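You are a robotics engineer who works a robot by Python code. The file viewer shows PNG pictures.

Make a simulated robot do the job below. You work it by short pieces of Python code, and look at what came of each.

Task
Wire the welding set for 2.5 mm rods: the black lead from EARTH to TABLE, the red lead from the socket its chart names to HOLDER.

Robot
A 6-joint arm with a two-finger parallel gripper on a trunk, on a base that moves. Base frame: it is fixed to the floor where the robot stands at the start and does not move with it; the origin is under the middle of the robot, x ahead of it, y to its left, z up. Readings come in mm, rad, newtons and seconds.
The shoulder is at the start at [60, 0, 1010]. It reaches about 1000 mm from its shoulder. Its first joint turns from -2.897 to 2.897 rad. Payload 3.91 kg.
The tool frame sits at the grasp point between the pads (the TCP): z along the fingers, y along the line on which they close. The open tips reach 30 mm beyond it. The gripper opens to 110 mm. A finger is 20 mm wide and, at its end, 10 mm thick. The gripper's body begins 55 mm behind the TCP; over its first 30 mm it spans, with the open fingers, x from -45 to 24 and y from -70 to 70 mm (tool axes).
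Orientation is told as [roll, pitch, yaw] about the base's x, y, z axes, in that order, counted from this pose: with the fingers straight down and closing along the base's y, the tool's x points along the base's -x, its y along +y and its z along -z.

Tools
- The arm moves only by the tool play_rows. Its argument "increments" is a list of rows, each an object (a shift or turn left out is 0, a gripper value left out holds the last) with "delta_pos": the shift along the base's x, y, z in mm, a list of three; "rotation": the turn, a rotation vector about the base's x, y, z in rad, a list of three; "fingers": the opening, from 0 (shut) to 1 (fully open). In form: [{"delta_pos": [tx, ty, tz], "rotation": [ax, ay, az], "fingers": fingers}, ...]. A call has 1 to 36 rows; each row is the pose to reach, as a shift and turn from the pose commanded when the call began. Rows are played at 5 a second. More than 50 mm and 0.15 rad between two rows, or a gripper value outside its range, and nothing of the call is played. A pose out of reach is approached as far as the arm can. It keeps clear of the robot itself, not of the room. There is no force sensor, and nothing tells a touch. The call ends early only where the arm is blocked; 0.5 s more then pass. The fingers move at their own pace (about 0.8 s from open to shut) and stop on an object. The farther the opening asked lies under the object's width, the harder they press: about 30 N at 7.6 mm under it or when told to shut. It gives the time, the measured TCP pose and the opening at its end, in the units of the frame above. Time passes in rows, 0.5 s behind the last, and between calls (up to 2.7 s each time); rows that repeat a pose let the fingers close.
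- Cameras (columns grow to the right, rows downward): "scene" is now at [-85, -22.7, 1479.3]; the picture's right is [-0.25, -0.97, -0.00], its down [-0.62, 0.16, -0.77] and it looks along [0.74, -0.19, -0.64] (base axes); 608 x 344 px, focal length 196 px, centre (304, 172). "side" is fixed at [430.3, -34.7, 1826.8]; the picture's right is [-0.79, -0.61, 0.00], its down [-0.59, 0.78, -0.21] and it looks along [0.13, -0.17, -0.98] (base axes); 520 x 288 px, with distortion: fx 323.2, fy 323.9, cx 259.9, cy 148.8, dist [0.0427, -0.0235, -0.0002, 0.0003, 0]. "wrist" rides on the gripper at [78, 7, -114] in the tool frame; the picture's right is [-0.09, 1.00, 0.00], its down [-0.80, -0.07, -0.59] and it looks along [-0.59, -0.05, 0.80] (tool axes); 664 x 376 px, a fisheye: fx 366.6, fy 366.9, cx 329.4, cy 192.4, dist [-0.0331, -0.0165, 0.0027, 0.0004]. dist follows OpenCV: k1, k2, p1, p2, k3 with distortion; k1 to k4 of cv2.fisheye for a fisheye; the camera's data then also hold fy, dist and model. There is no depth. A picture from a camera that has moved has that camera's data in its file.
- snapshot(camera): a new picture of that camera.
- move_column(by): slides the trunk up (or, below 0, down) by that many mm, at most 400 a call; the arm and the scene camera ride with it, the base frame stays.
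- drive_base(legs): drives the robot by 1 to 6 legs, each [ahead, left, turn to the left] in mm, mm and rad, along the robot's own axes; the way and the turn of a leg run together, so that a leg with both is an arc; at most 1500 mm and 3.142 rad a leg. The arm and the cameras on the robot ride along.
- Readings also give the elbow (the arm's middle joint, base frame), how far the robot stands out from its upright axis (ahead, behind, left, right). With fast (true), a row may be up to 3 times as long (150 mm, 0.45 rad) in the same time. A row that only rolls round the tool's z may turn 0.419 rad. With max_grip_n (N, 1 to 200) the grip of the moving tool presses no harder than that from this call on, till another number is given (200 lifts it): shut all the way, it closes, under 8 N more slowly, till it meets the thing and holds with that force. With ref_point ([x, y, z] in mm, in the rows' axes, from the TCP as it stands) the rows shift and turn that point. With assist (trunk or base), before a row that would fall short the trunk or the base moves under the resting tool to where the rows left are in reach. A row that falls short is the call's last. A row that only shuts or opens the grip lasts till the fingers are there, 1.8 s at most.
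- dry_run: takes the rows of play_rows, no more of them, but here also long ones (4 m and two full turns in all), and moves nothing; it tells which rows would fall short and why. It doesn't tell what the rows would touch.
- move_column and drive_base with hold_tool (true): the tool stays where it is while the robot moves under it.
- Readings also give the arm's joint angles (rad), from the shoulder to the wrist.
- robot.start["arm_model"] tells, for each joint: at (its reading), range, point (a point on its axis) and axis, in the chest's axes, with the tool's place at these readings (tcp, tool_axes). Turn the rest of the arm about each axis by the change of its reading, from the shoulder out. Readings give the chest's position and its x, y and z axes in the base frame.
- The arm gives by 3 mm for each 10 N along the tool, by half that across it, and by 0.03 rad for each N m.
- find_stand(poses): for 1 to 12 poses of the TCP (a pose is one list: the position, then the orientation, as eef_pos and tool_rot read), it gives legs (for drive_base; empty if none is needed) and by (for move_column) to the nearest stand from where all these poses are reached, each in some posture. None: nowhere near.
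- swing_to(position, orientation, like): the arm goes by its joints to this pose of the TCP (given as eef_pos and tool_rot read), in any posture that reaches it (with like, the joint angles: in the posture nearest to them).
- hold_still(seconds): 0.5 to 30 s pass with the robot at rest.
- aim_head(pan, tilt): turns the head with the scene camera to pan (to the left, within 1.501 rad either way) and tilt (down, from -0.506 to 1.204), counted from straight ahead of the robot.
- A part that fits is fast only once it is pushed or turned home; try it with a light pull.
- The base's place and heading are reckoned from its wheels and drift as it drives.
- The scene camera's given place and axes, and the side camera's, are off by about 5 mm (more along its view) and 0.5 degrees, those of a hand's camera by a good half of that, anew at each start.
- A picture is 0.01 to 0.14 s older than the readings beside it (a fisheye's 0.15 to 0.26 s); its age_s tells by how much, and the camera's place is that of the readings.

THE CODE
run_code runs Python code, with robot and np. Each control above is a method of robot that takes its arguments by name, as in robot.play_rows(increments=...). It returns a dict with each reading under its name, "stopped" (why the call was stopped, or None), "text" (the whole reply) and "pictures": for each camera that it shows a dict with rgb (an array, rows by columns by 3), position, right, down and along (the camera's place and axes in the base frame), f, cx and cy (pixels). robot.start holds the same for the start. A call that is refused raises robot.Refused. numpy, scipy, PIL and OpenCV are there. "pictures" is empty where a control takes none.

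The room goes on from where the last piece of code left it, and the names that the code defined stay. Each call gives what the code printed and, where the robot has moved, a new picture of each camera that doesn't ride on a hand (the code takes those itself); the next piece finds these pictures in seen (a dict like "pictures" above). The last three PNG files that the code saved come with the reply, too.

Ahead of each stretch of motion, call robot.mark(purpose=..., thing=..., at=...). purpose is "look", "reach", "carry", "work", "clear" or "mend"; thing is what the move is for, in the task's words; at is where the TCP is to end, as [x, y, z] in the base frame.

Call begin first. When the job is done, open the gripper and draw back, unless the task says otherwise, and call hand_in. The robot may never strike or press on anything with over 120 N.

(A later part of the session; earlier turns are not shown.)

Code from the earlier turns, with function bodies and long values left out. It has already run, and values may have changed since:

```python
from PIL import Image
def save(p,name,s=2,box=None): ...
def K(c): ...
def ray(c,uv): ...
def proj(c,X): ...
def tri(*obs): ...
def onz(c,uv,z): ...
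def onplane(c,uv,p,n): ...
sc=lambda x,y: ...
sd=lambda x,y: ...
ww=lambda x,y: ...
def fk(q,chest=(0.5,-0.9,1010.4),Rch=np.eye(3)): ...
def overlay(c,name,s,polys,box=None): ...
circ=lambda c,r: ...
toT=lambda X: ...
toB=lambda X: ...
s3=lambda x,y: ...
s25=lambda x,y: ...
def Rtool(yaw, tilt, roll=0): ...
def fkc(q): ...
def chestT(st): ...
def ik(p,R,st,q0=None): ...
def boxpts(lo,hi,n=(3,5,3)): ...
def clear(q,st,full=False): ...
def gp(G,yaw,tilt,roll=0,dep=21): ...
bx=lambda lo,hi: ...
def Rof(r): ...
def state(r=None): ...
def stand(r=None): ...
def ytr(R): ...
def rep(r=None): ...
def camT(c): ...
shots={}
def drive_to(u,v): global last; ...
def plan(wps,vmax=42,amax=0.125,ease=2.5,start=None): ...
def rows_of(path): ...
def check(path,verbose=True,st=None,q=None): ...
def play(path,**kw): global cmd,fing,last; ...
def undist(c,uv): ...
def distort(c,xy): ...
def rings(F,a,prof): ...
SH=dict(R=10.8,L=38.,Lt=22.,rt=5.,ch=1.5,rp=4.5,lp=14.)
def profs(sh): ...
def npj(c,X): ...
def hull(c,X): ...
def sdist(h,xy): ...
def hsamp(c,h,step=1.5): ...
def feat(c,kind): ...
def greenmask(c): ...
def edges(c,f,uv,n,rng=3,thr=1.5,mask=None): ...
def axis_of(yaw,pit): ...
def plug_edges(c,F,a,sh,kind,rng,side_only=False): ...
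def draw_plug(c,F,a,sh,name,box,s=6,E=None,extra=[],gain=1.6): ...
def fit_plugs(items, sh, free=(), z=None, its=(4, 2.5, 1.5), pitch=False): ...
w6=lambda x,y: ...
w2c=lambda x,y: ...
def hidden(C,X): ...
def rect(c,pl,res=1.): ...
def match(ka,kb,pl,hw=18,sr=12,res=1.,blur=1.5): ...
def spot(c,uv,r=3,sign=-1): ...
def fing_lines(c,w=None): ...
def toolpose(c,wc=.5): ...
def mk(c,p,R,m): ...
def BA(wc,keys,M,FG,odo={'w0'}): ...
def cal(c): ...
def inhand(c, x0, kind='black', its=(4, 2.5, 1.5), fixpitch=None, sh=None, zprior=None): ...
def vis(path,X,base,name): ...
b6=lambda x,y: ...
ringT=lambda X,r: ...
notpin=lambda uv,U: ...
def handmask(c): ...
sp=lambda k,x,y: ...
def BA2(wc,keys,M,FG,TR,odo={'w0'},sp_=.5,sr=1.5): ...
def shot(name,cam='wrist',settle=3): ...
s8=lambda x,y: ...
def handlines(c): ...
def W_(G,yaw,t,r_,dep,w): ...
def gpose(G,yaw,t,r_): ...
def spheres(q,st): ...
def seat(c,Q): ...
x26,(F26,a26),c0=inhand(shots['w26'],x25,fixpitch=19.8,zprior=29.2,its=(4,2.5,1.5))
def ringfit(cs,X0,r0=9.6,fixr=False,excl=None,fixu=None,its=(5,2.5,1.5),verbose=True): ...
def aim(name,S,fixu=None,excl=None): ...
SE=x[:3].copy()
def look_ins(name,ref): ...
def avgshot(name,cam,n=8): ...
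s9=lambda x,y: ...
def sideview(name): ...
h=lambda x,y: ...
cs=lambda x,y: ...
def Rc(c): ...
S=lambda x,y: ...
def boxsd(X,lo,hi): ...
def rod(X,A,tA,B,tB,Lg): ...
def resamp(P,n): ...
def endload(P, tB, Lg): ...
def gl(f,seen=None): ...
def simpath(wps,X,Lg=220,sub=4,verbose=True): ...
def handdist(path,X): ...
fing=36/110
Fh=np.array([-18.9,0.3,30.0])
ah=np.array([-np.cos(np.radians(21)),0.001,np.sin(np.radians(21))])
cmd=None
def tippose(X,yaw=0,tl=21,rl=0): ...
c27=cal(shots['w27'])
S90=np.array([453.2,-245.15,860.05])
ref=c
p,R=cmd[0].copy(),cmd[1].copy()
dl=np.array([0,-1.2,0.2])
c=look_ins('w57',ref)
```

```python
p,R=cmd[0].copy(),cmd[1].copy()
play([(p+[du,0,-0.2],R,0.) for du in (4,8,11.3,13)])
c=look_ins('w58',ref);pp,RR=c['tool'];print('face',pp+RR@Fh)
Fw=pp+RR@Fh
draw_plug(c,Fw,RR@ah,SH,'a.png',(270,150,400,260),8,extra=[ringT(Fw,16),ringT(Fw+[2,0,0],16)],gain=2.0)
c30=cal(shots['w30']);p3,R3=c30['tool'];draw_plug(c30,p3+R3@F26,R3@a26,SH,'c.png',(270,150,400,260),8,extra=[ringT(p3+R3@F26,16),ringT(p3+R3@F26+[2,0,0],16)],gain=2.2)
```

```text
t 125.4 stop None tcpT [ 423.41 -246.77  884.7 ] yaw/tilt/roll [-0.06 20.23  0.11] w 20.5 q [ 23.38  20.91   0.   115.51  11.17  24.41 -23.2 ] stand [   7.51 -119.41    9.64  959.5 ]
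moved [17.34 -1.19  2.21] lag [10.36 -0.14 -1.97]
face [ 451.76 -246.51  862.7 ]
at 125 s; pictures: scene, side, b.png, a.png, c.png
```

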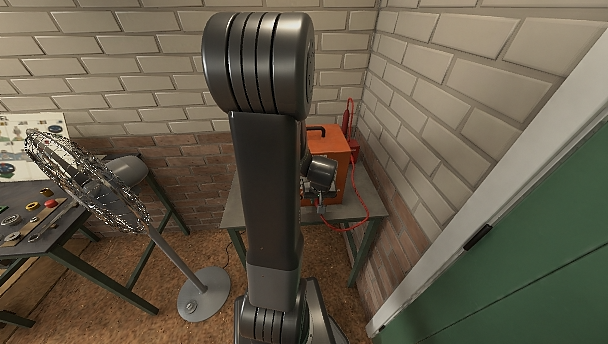

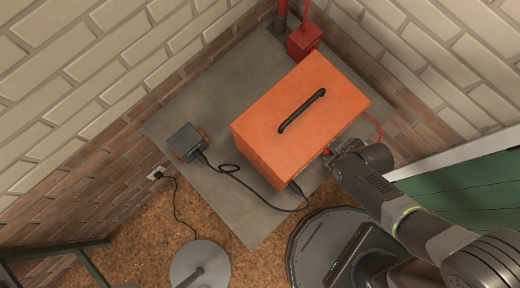

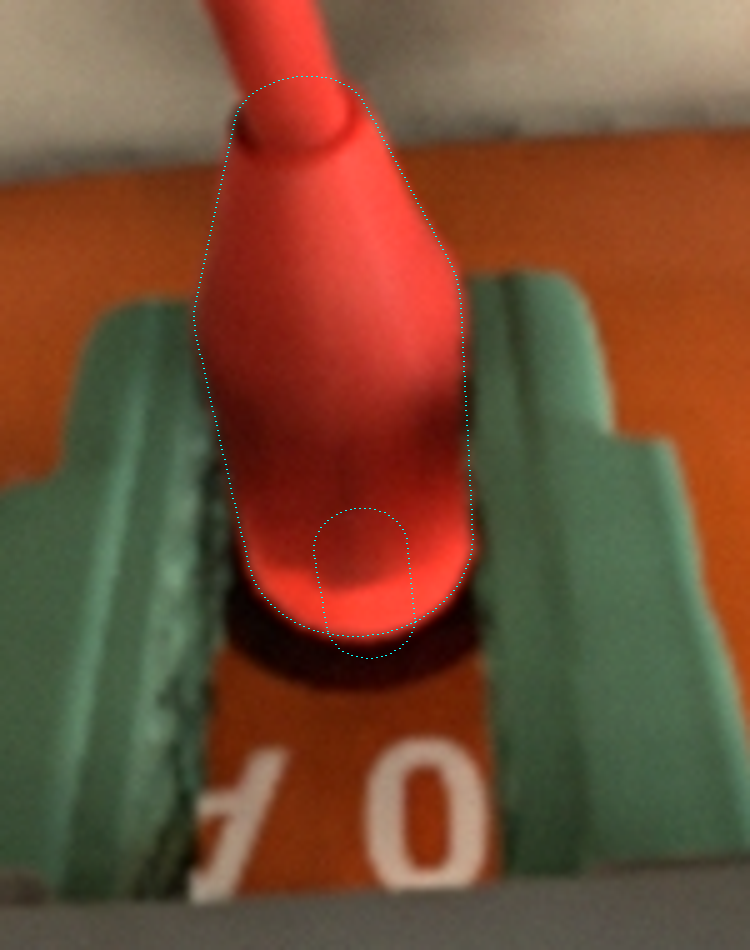

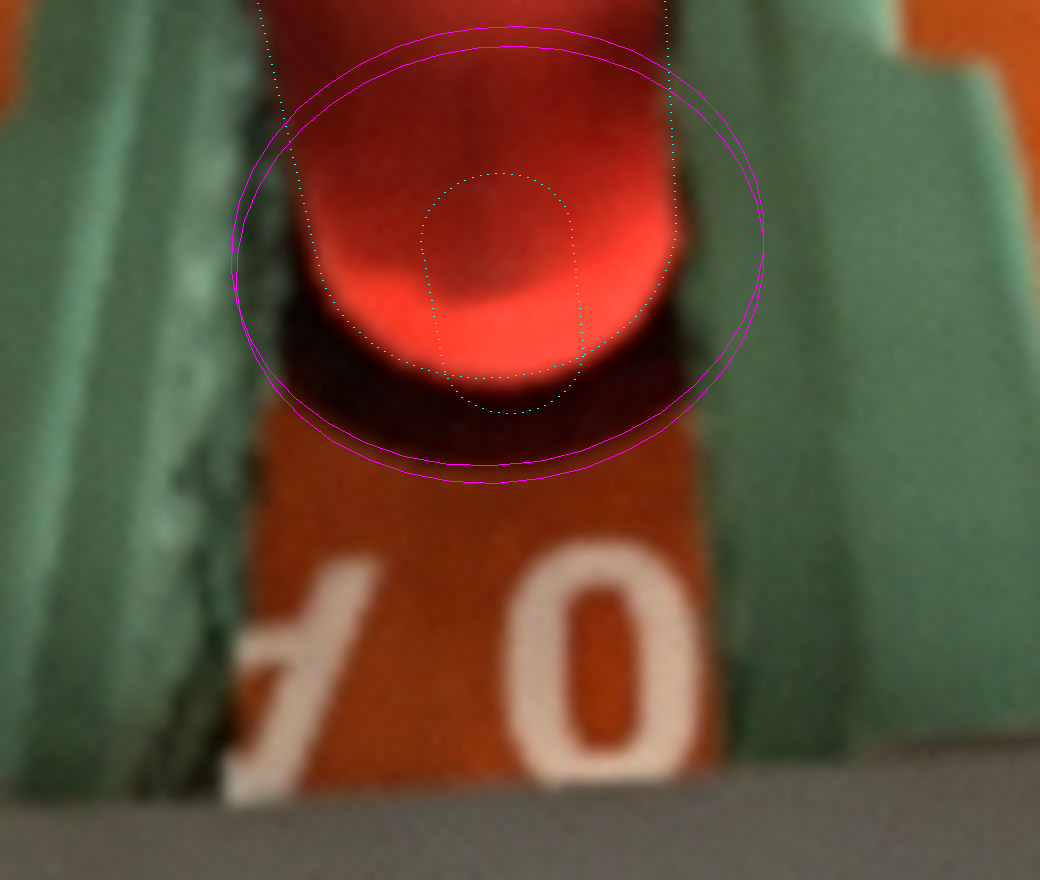

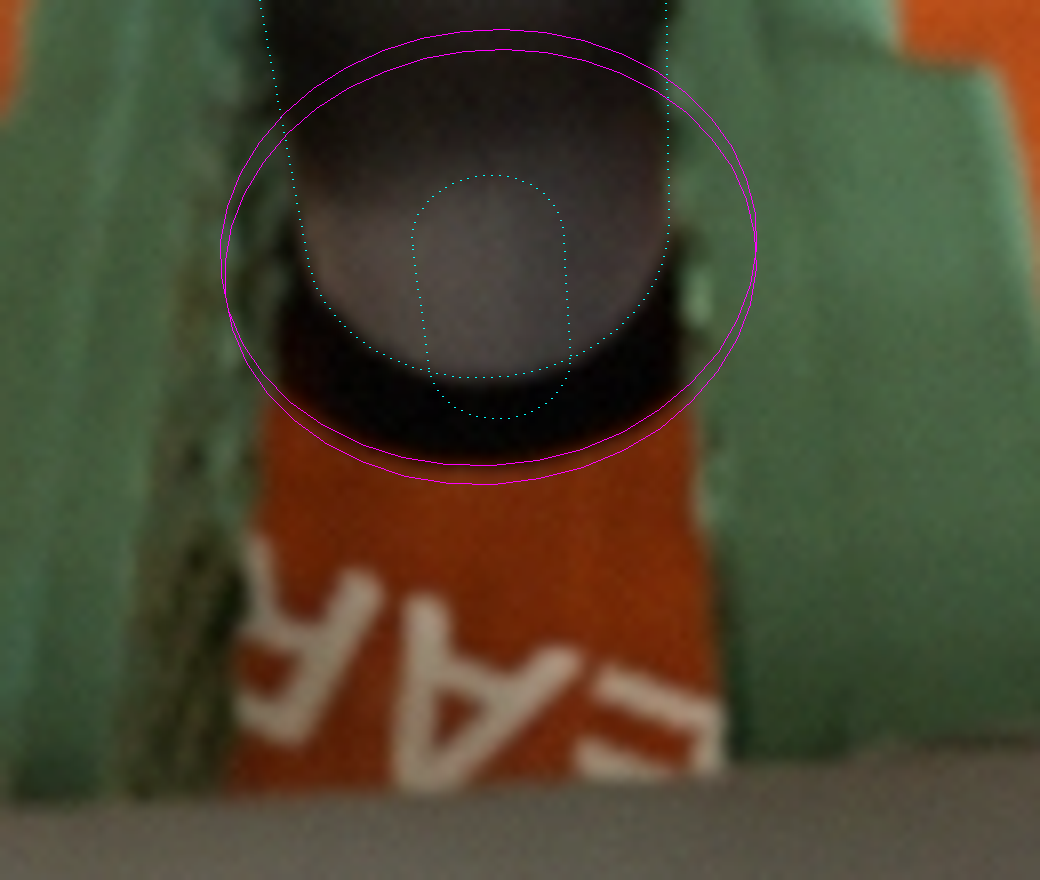

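```python
p,R=cmd[0].copy(),cmd[1].copy()
play([(p+[du,0,0.3],R,0.) for du in (-6,-11.8)])
c=look_ins('w59',ref);pp,RR=c['tool'];Fw=pp+RR@Fh;print('face',Fw)
draw_plug(c,Fw,RR@ah,SH,'a.png',(270,150,400,260),8,extra=[ringT(Fw,16),ringT(Fw+[2,0,0],16)],gain=2.0)
e=avgshot('sc21','scene',6);save(np.clip(e['rgb']*1.4,0,255).astype(np.uint8),'c.png',7,(270,110,420,260))
```

```text
t 126.1 stop None tcpT [ 424.12 -247.36  883.6 ] yaw/tilt/roll [ 0.47 21.26  0.21] w 20.5 q [ 24.01  20.4    0.   116.2   13.01  23.2  -25.73] stand [  11.54 -119.24    9.69  960.6 ]
moved [17.66 -1.67  1.35] lag [-1.75  0.33 -0.81]
face [ 452.45 -246.8   862.34]
at 126 s; pictures: scene, side, b.png, a.png, c.png
```

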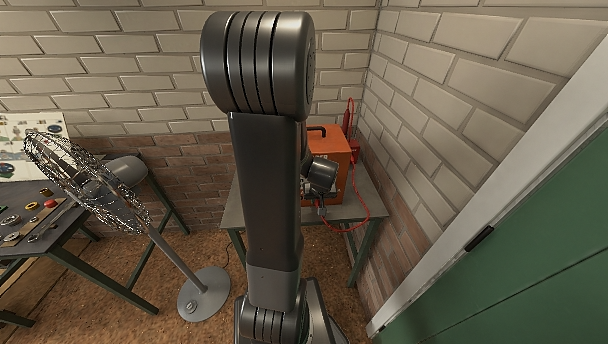

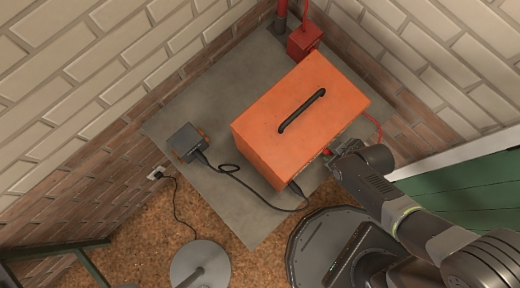

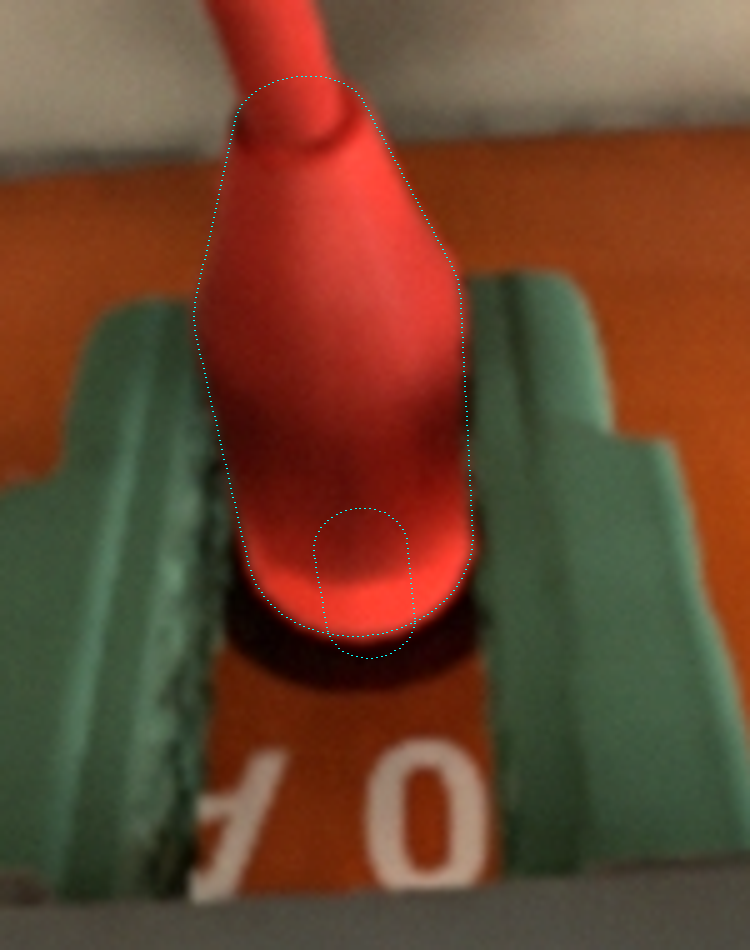

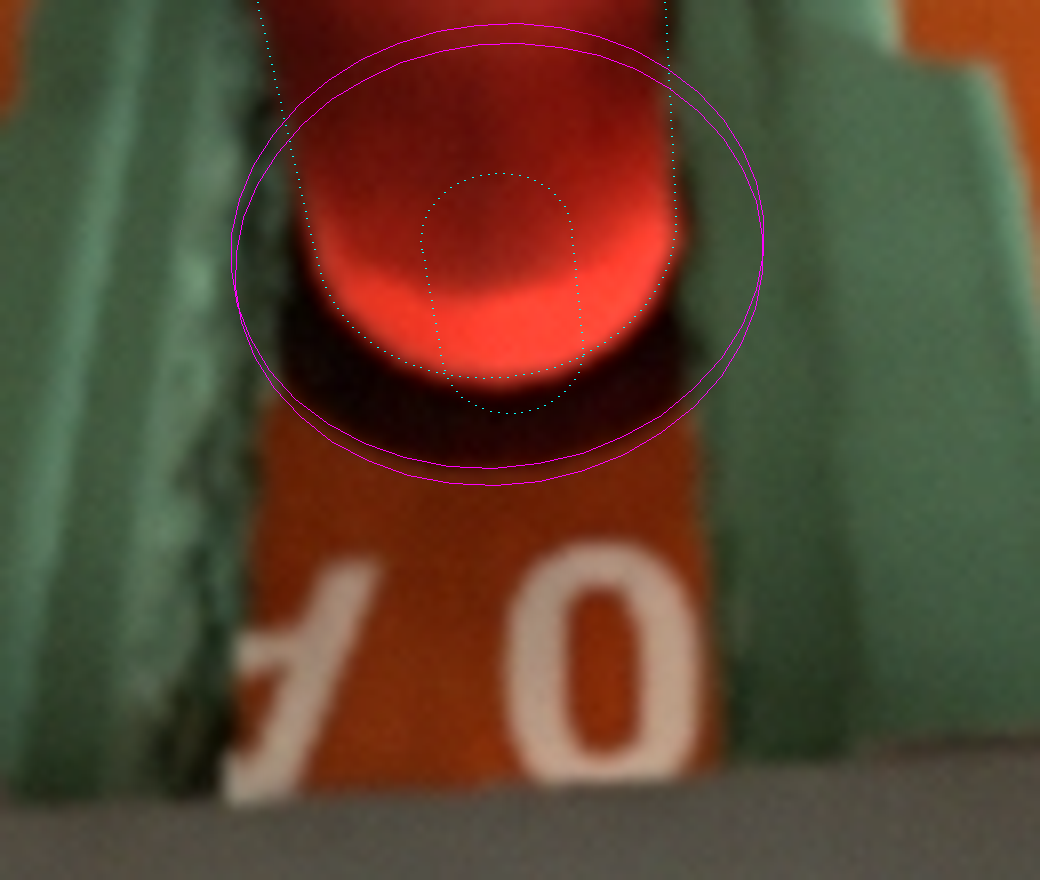

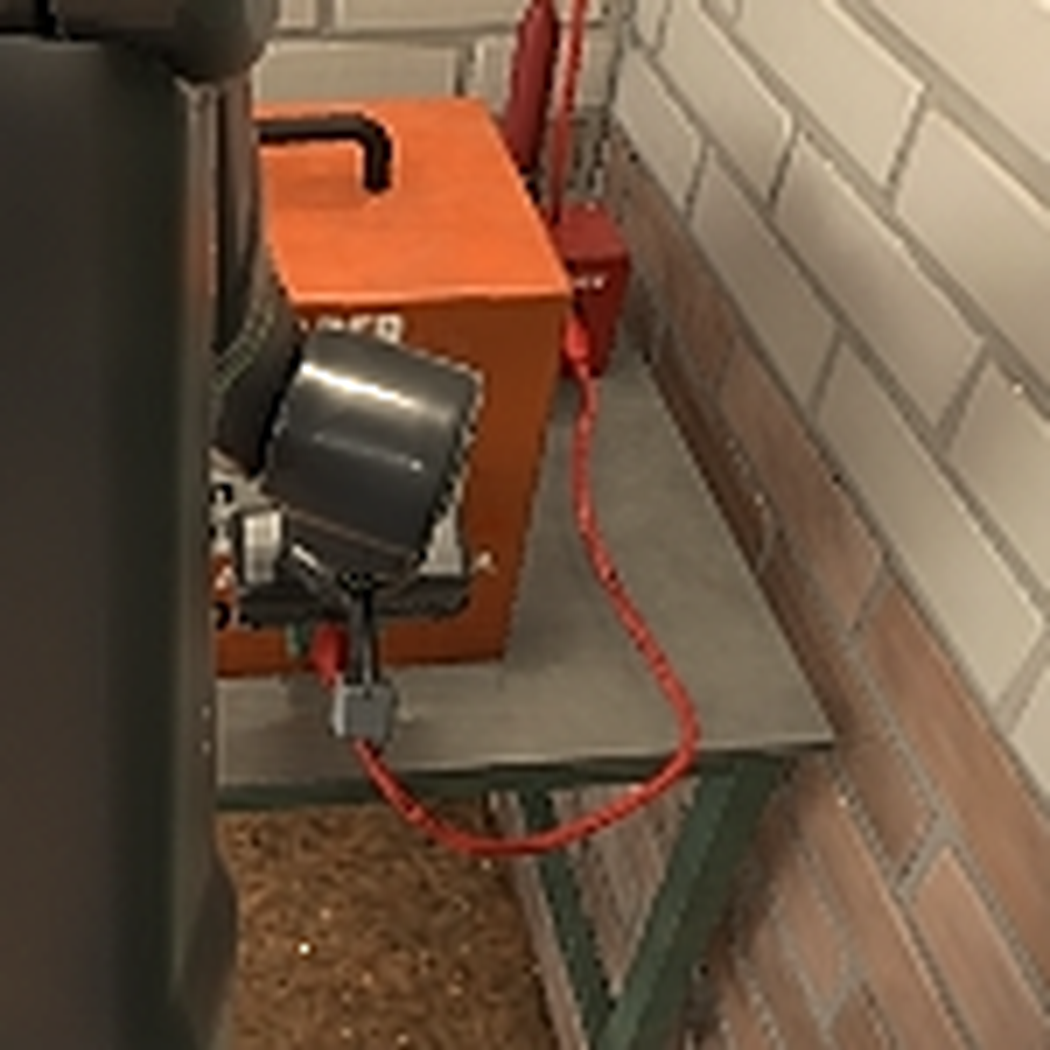

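```python
p,R=cmd[0].copy(),cmd[1].copy();p=p+[2.3,0,0.5]
pre=[(p,R,36/110)]
f0=fing;fing=36/110
path=plan([(p-R[:,2]*45,R,44/110),(np.array([385,-248,985.]),Rtool(0,18,0),90/110),(np.array([360,-250,1040.]),Rtool(0,12,0),1.)],vmax=40,start=(p,R));fing=f0
print(check(pre+path))
dr=robot.dry_run(increments=rows_of(pre+path));print(dr['text'][:400])
```

```text
0 [ 424.5  -246.91  883.13] [ 0. 21. -0.] 36 [ 24.  21.   0. 116.  13.  24. -26.] 0 (8.0, 'body', 'welder')
1 [ 421.87 -246.91  890.03] [ 0. 21. -0.] 36 [ 24.  20.   0. 116.  13.  25. -25.] 0 (10.0, 'body', 'welder')
2 [ 413.95 -246.91  910.7 ] [ 0. 21. -0.] 40 [ 25.  16.   0. 116.  11.  28. -24.] 0 (18.0, 'body', 'welder')
3 [ 400.73 -247.09  945.15] [ 0.   20.53 -0.  ] 56 [ 25.  10.   0. 115.   9.  36. -22.] 0 (31.0, 'body', 'welder')
4 [ 387.29 -247.86  979.5 ] [-0.   18.39 -0.  ] 87 [ 26.   5.   0. 113.   7.  45. -20.] 0 (42.0, 'body', 'welder')
5 [ 372.58 -248.88 1013.32] [-0.   15.39 -0.  ] 103 [ 26.   1.   0. 110.   5.  54. -19.] 0 (54.0, 'body', 'welder')
6 [ 363.21 -249.7  1033.36] [-0.  12.9 -0. ] 109 [ 26.  -0.   0. 107.   4.  61. -18.] 0 (67.0, 'body', 'welder')
7 [ 360. -250. 1040.] [-0. 12. -0.] 110 [ 26.  -1.   0. 106.   4.  63. -18.] 0 (72.0, 'body', 'welder')
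(8.0, 'body', 'welder')
every row is in reach
at 126 s; pictures: scene, side
```

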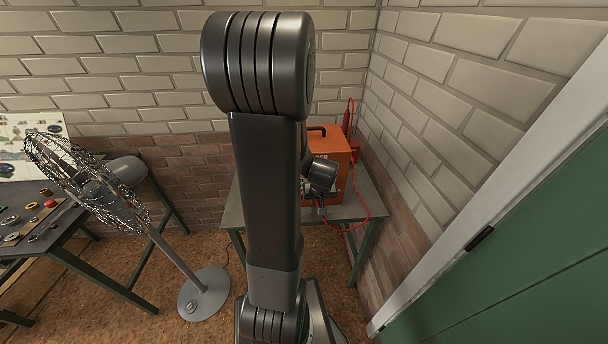

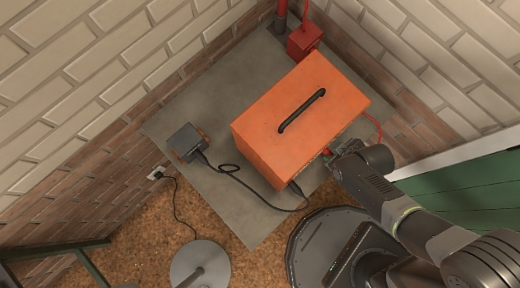

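```python
robot.mark(purpose='clear',thing='red lead',at=[float(v) for v in toB(path[-1][0])])
play([(p,R,0.)]+pre+path)
c=shot('w60');save(np.clip(c['rgb']*1.4,0,255).astype(np.uint8),'a.png',2)
d=avgshot('s22','side',6);save(np.clip(d['rgb']*1.4,0,255).astype(np.uint8),'b.png',4,(130,0,420,260))
e=avgshot('sc22','scene',6);save(np.clip(e['rgb']*1.4,0,255).astype(np.uint8),'c.png',5,(210,90,420,260))
```

```text
t 129.1 stop None tcpT [ 359.07 -248.27 1040.8 ] yaw/tilt/roll [ 0.03 11.86 -0.22] w 108.6 q [ 25.73  -0.8    0.   106.23   3.9   63.2  -17.48] stand [  10.36 -119.44    9.65  960.6 ]
at 129 s; pictures: scene, side, a.png, b.png, c.png
```

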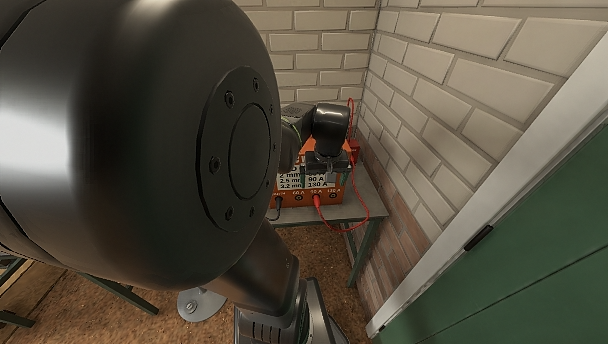

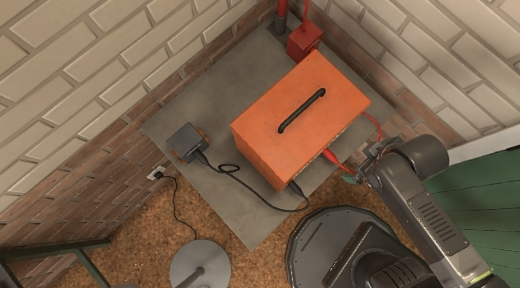

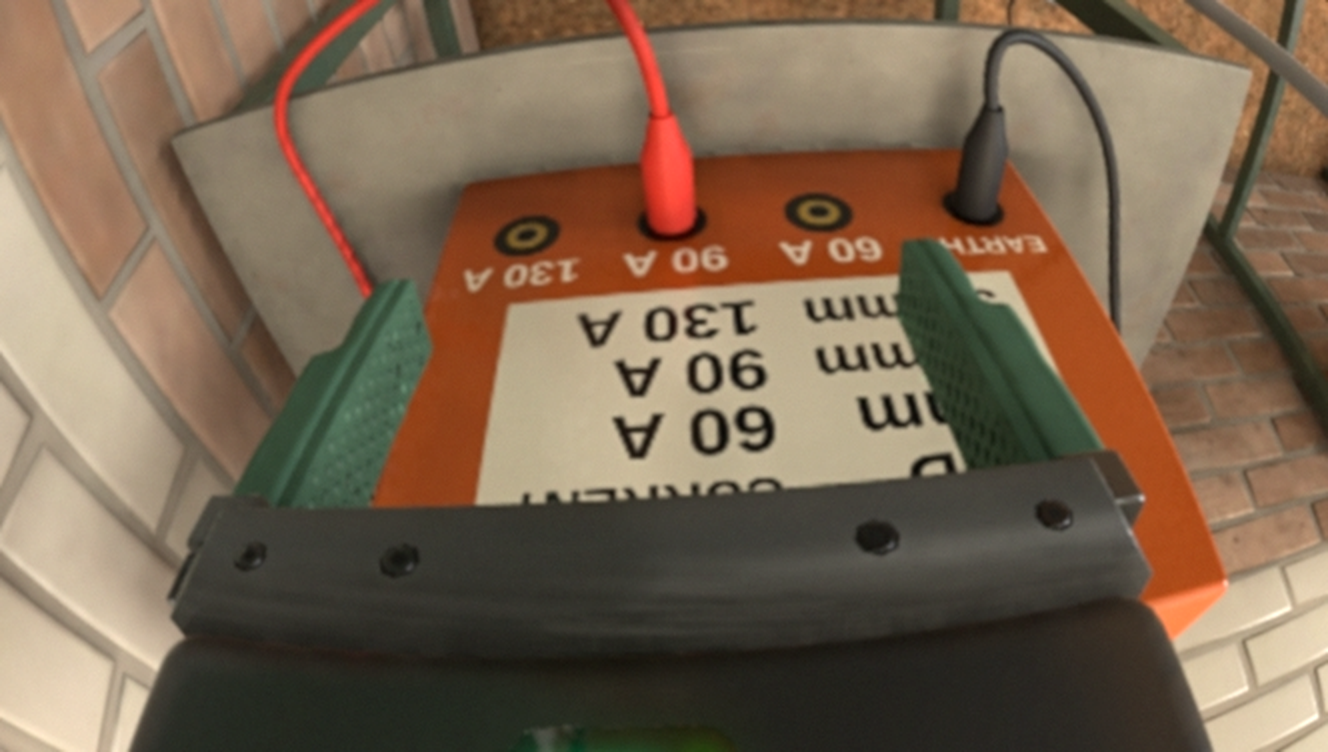

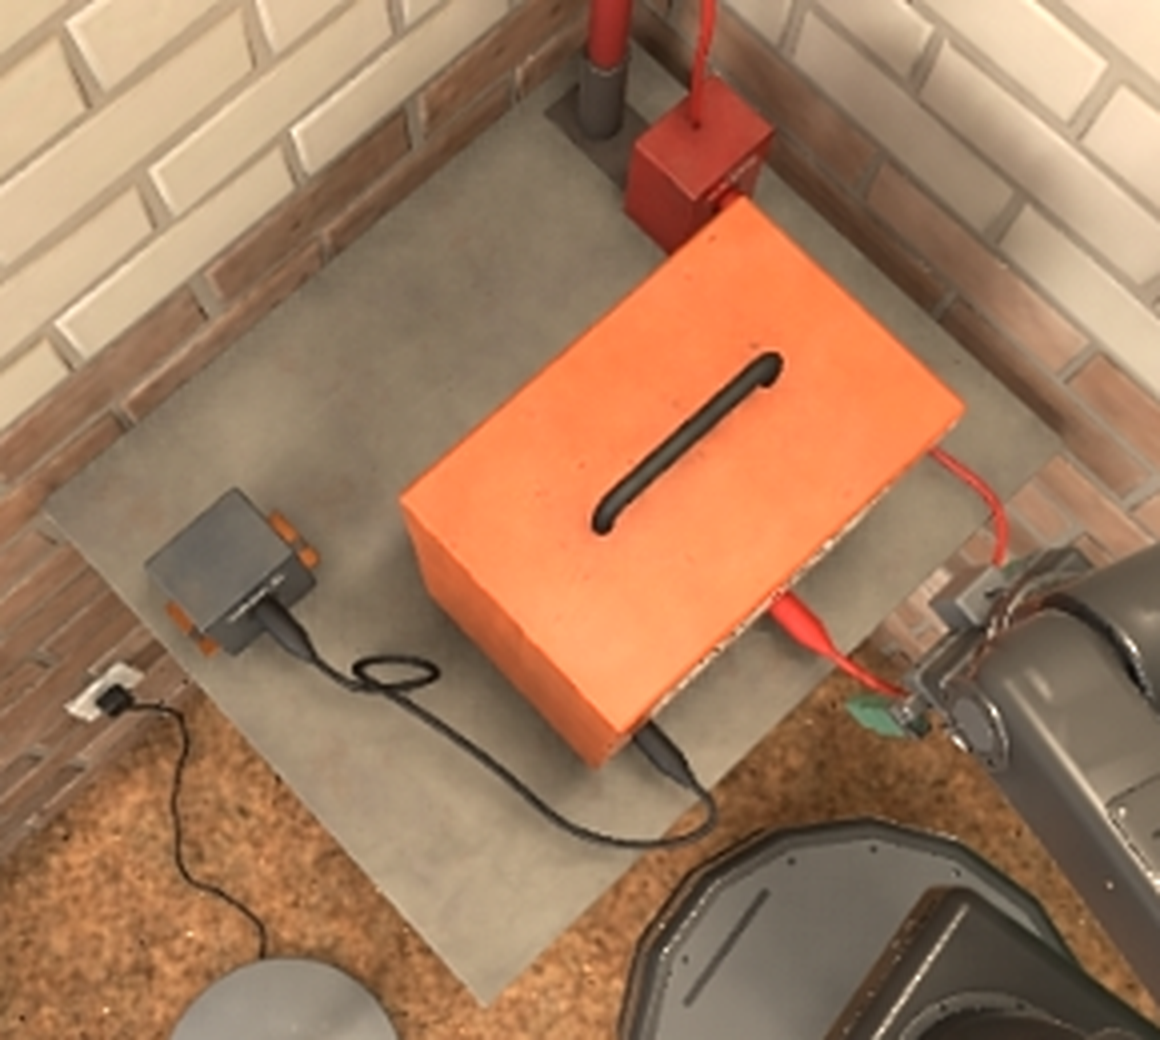

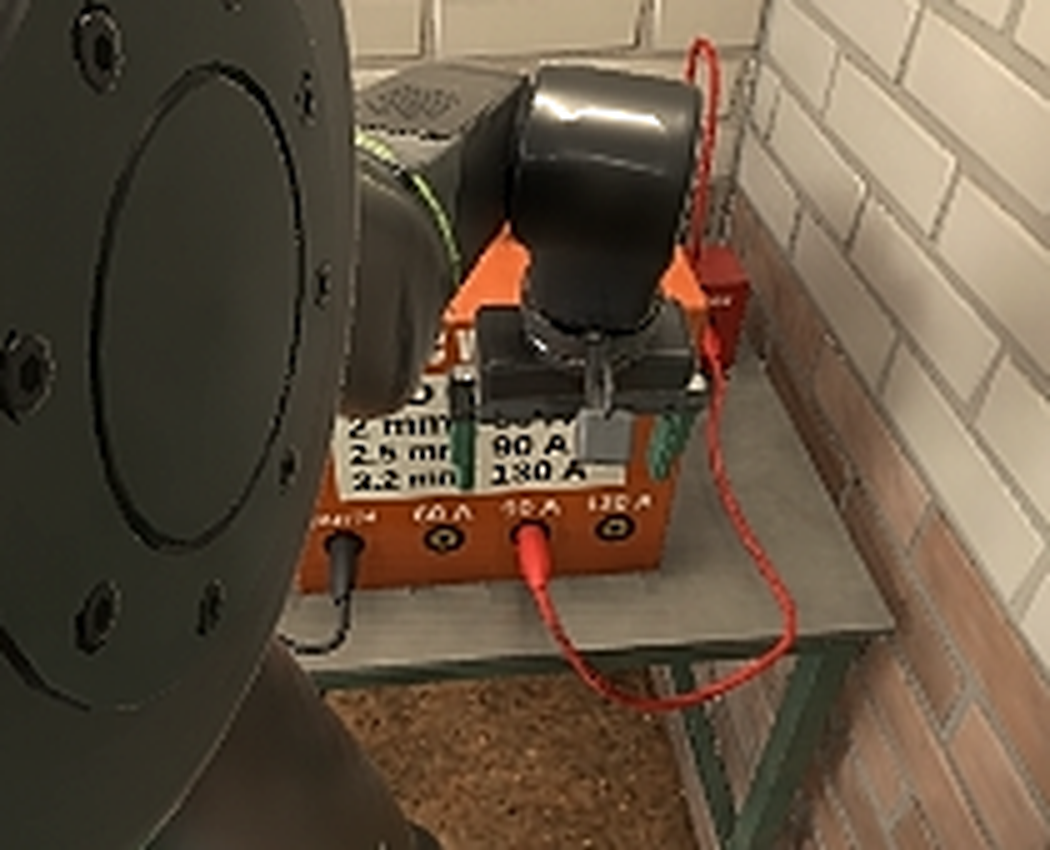

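```python
def crop(im,box,s,g=1.6):
    return np.array(Image.fromarray(np.clip(im*g,0,255).astype(np.uint8)).crop(box).resize(((box[2]-box[0])*s,(box[3]-box[1])*s),Image.BICUBIC))
cw=avgshot('w61','wrist',5)
A1=np.hstack([crop(cw['rgb'],(300,45,370,145),6,1.3),crop(cw['rgb'],(455,35,525,135),6,2.0),crop(shots['w54']['rgb'],(22,130,92,230),6,1.8)])
Image.fromarray(A1).save('a.png')
A2=np.hstack([crop(shots['s20']['rgb'],(165,120,225,180),9,1.7),crop(d['rgb'],(165,120,225,180),9,1.7)]);Image.fromarray(A2).save('b.png')
A3=np.hstack([crop(shots['sc21']['rgb'],(335,130,375,180),11,1.7),crop(e['rgb'],(335,130,375,180),11,1.7)]);Image.fromarray(A3).save('c.png')
```

```text
at 129 s; pictures: a.png, b.png, c.png
```

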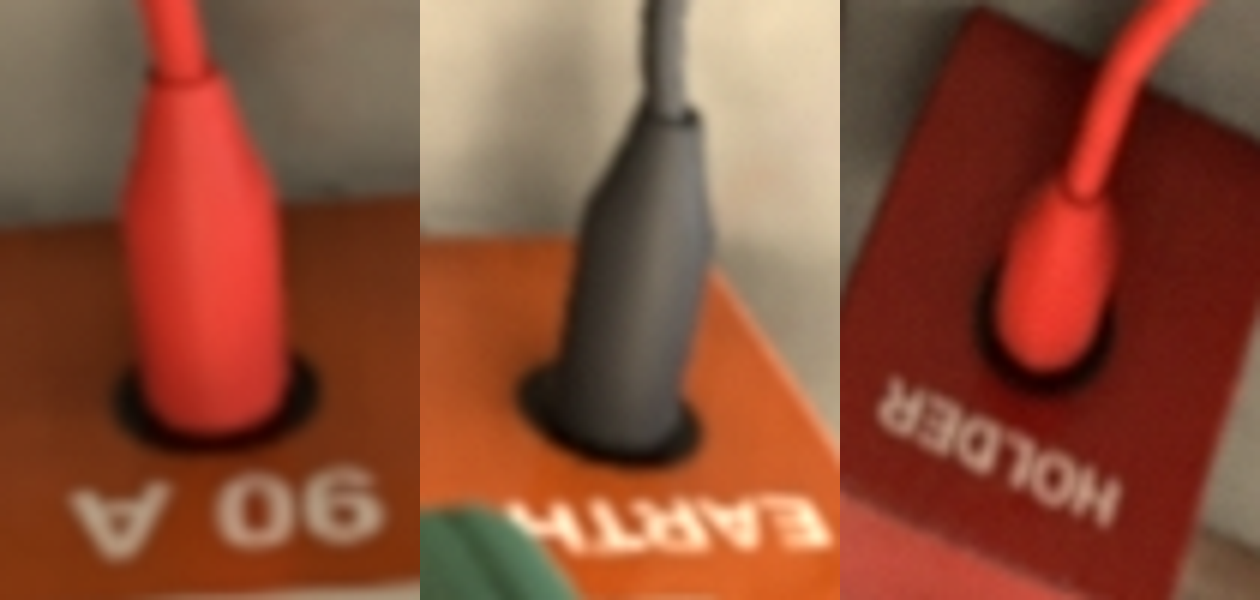

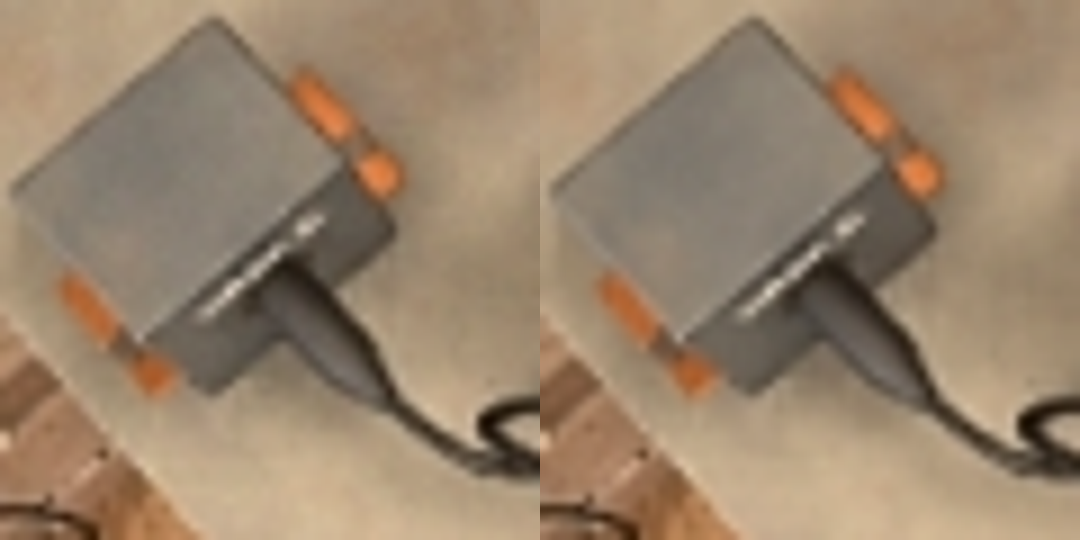

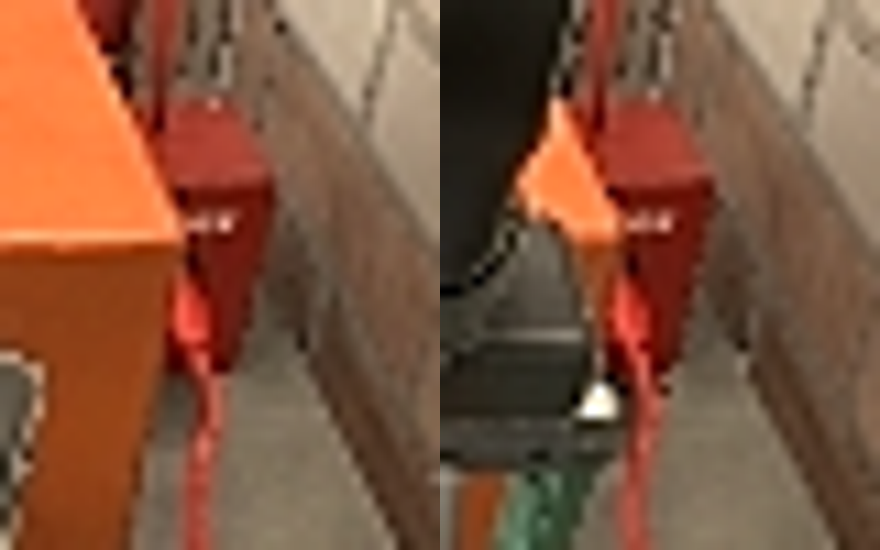

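Request:
hand_in()

```text
Handed in.
```

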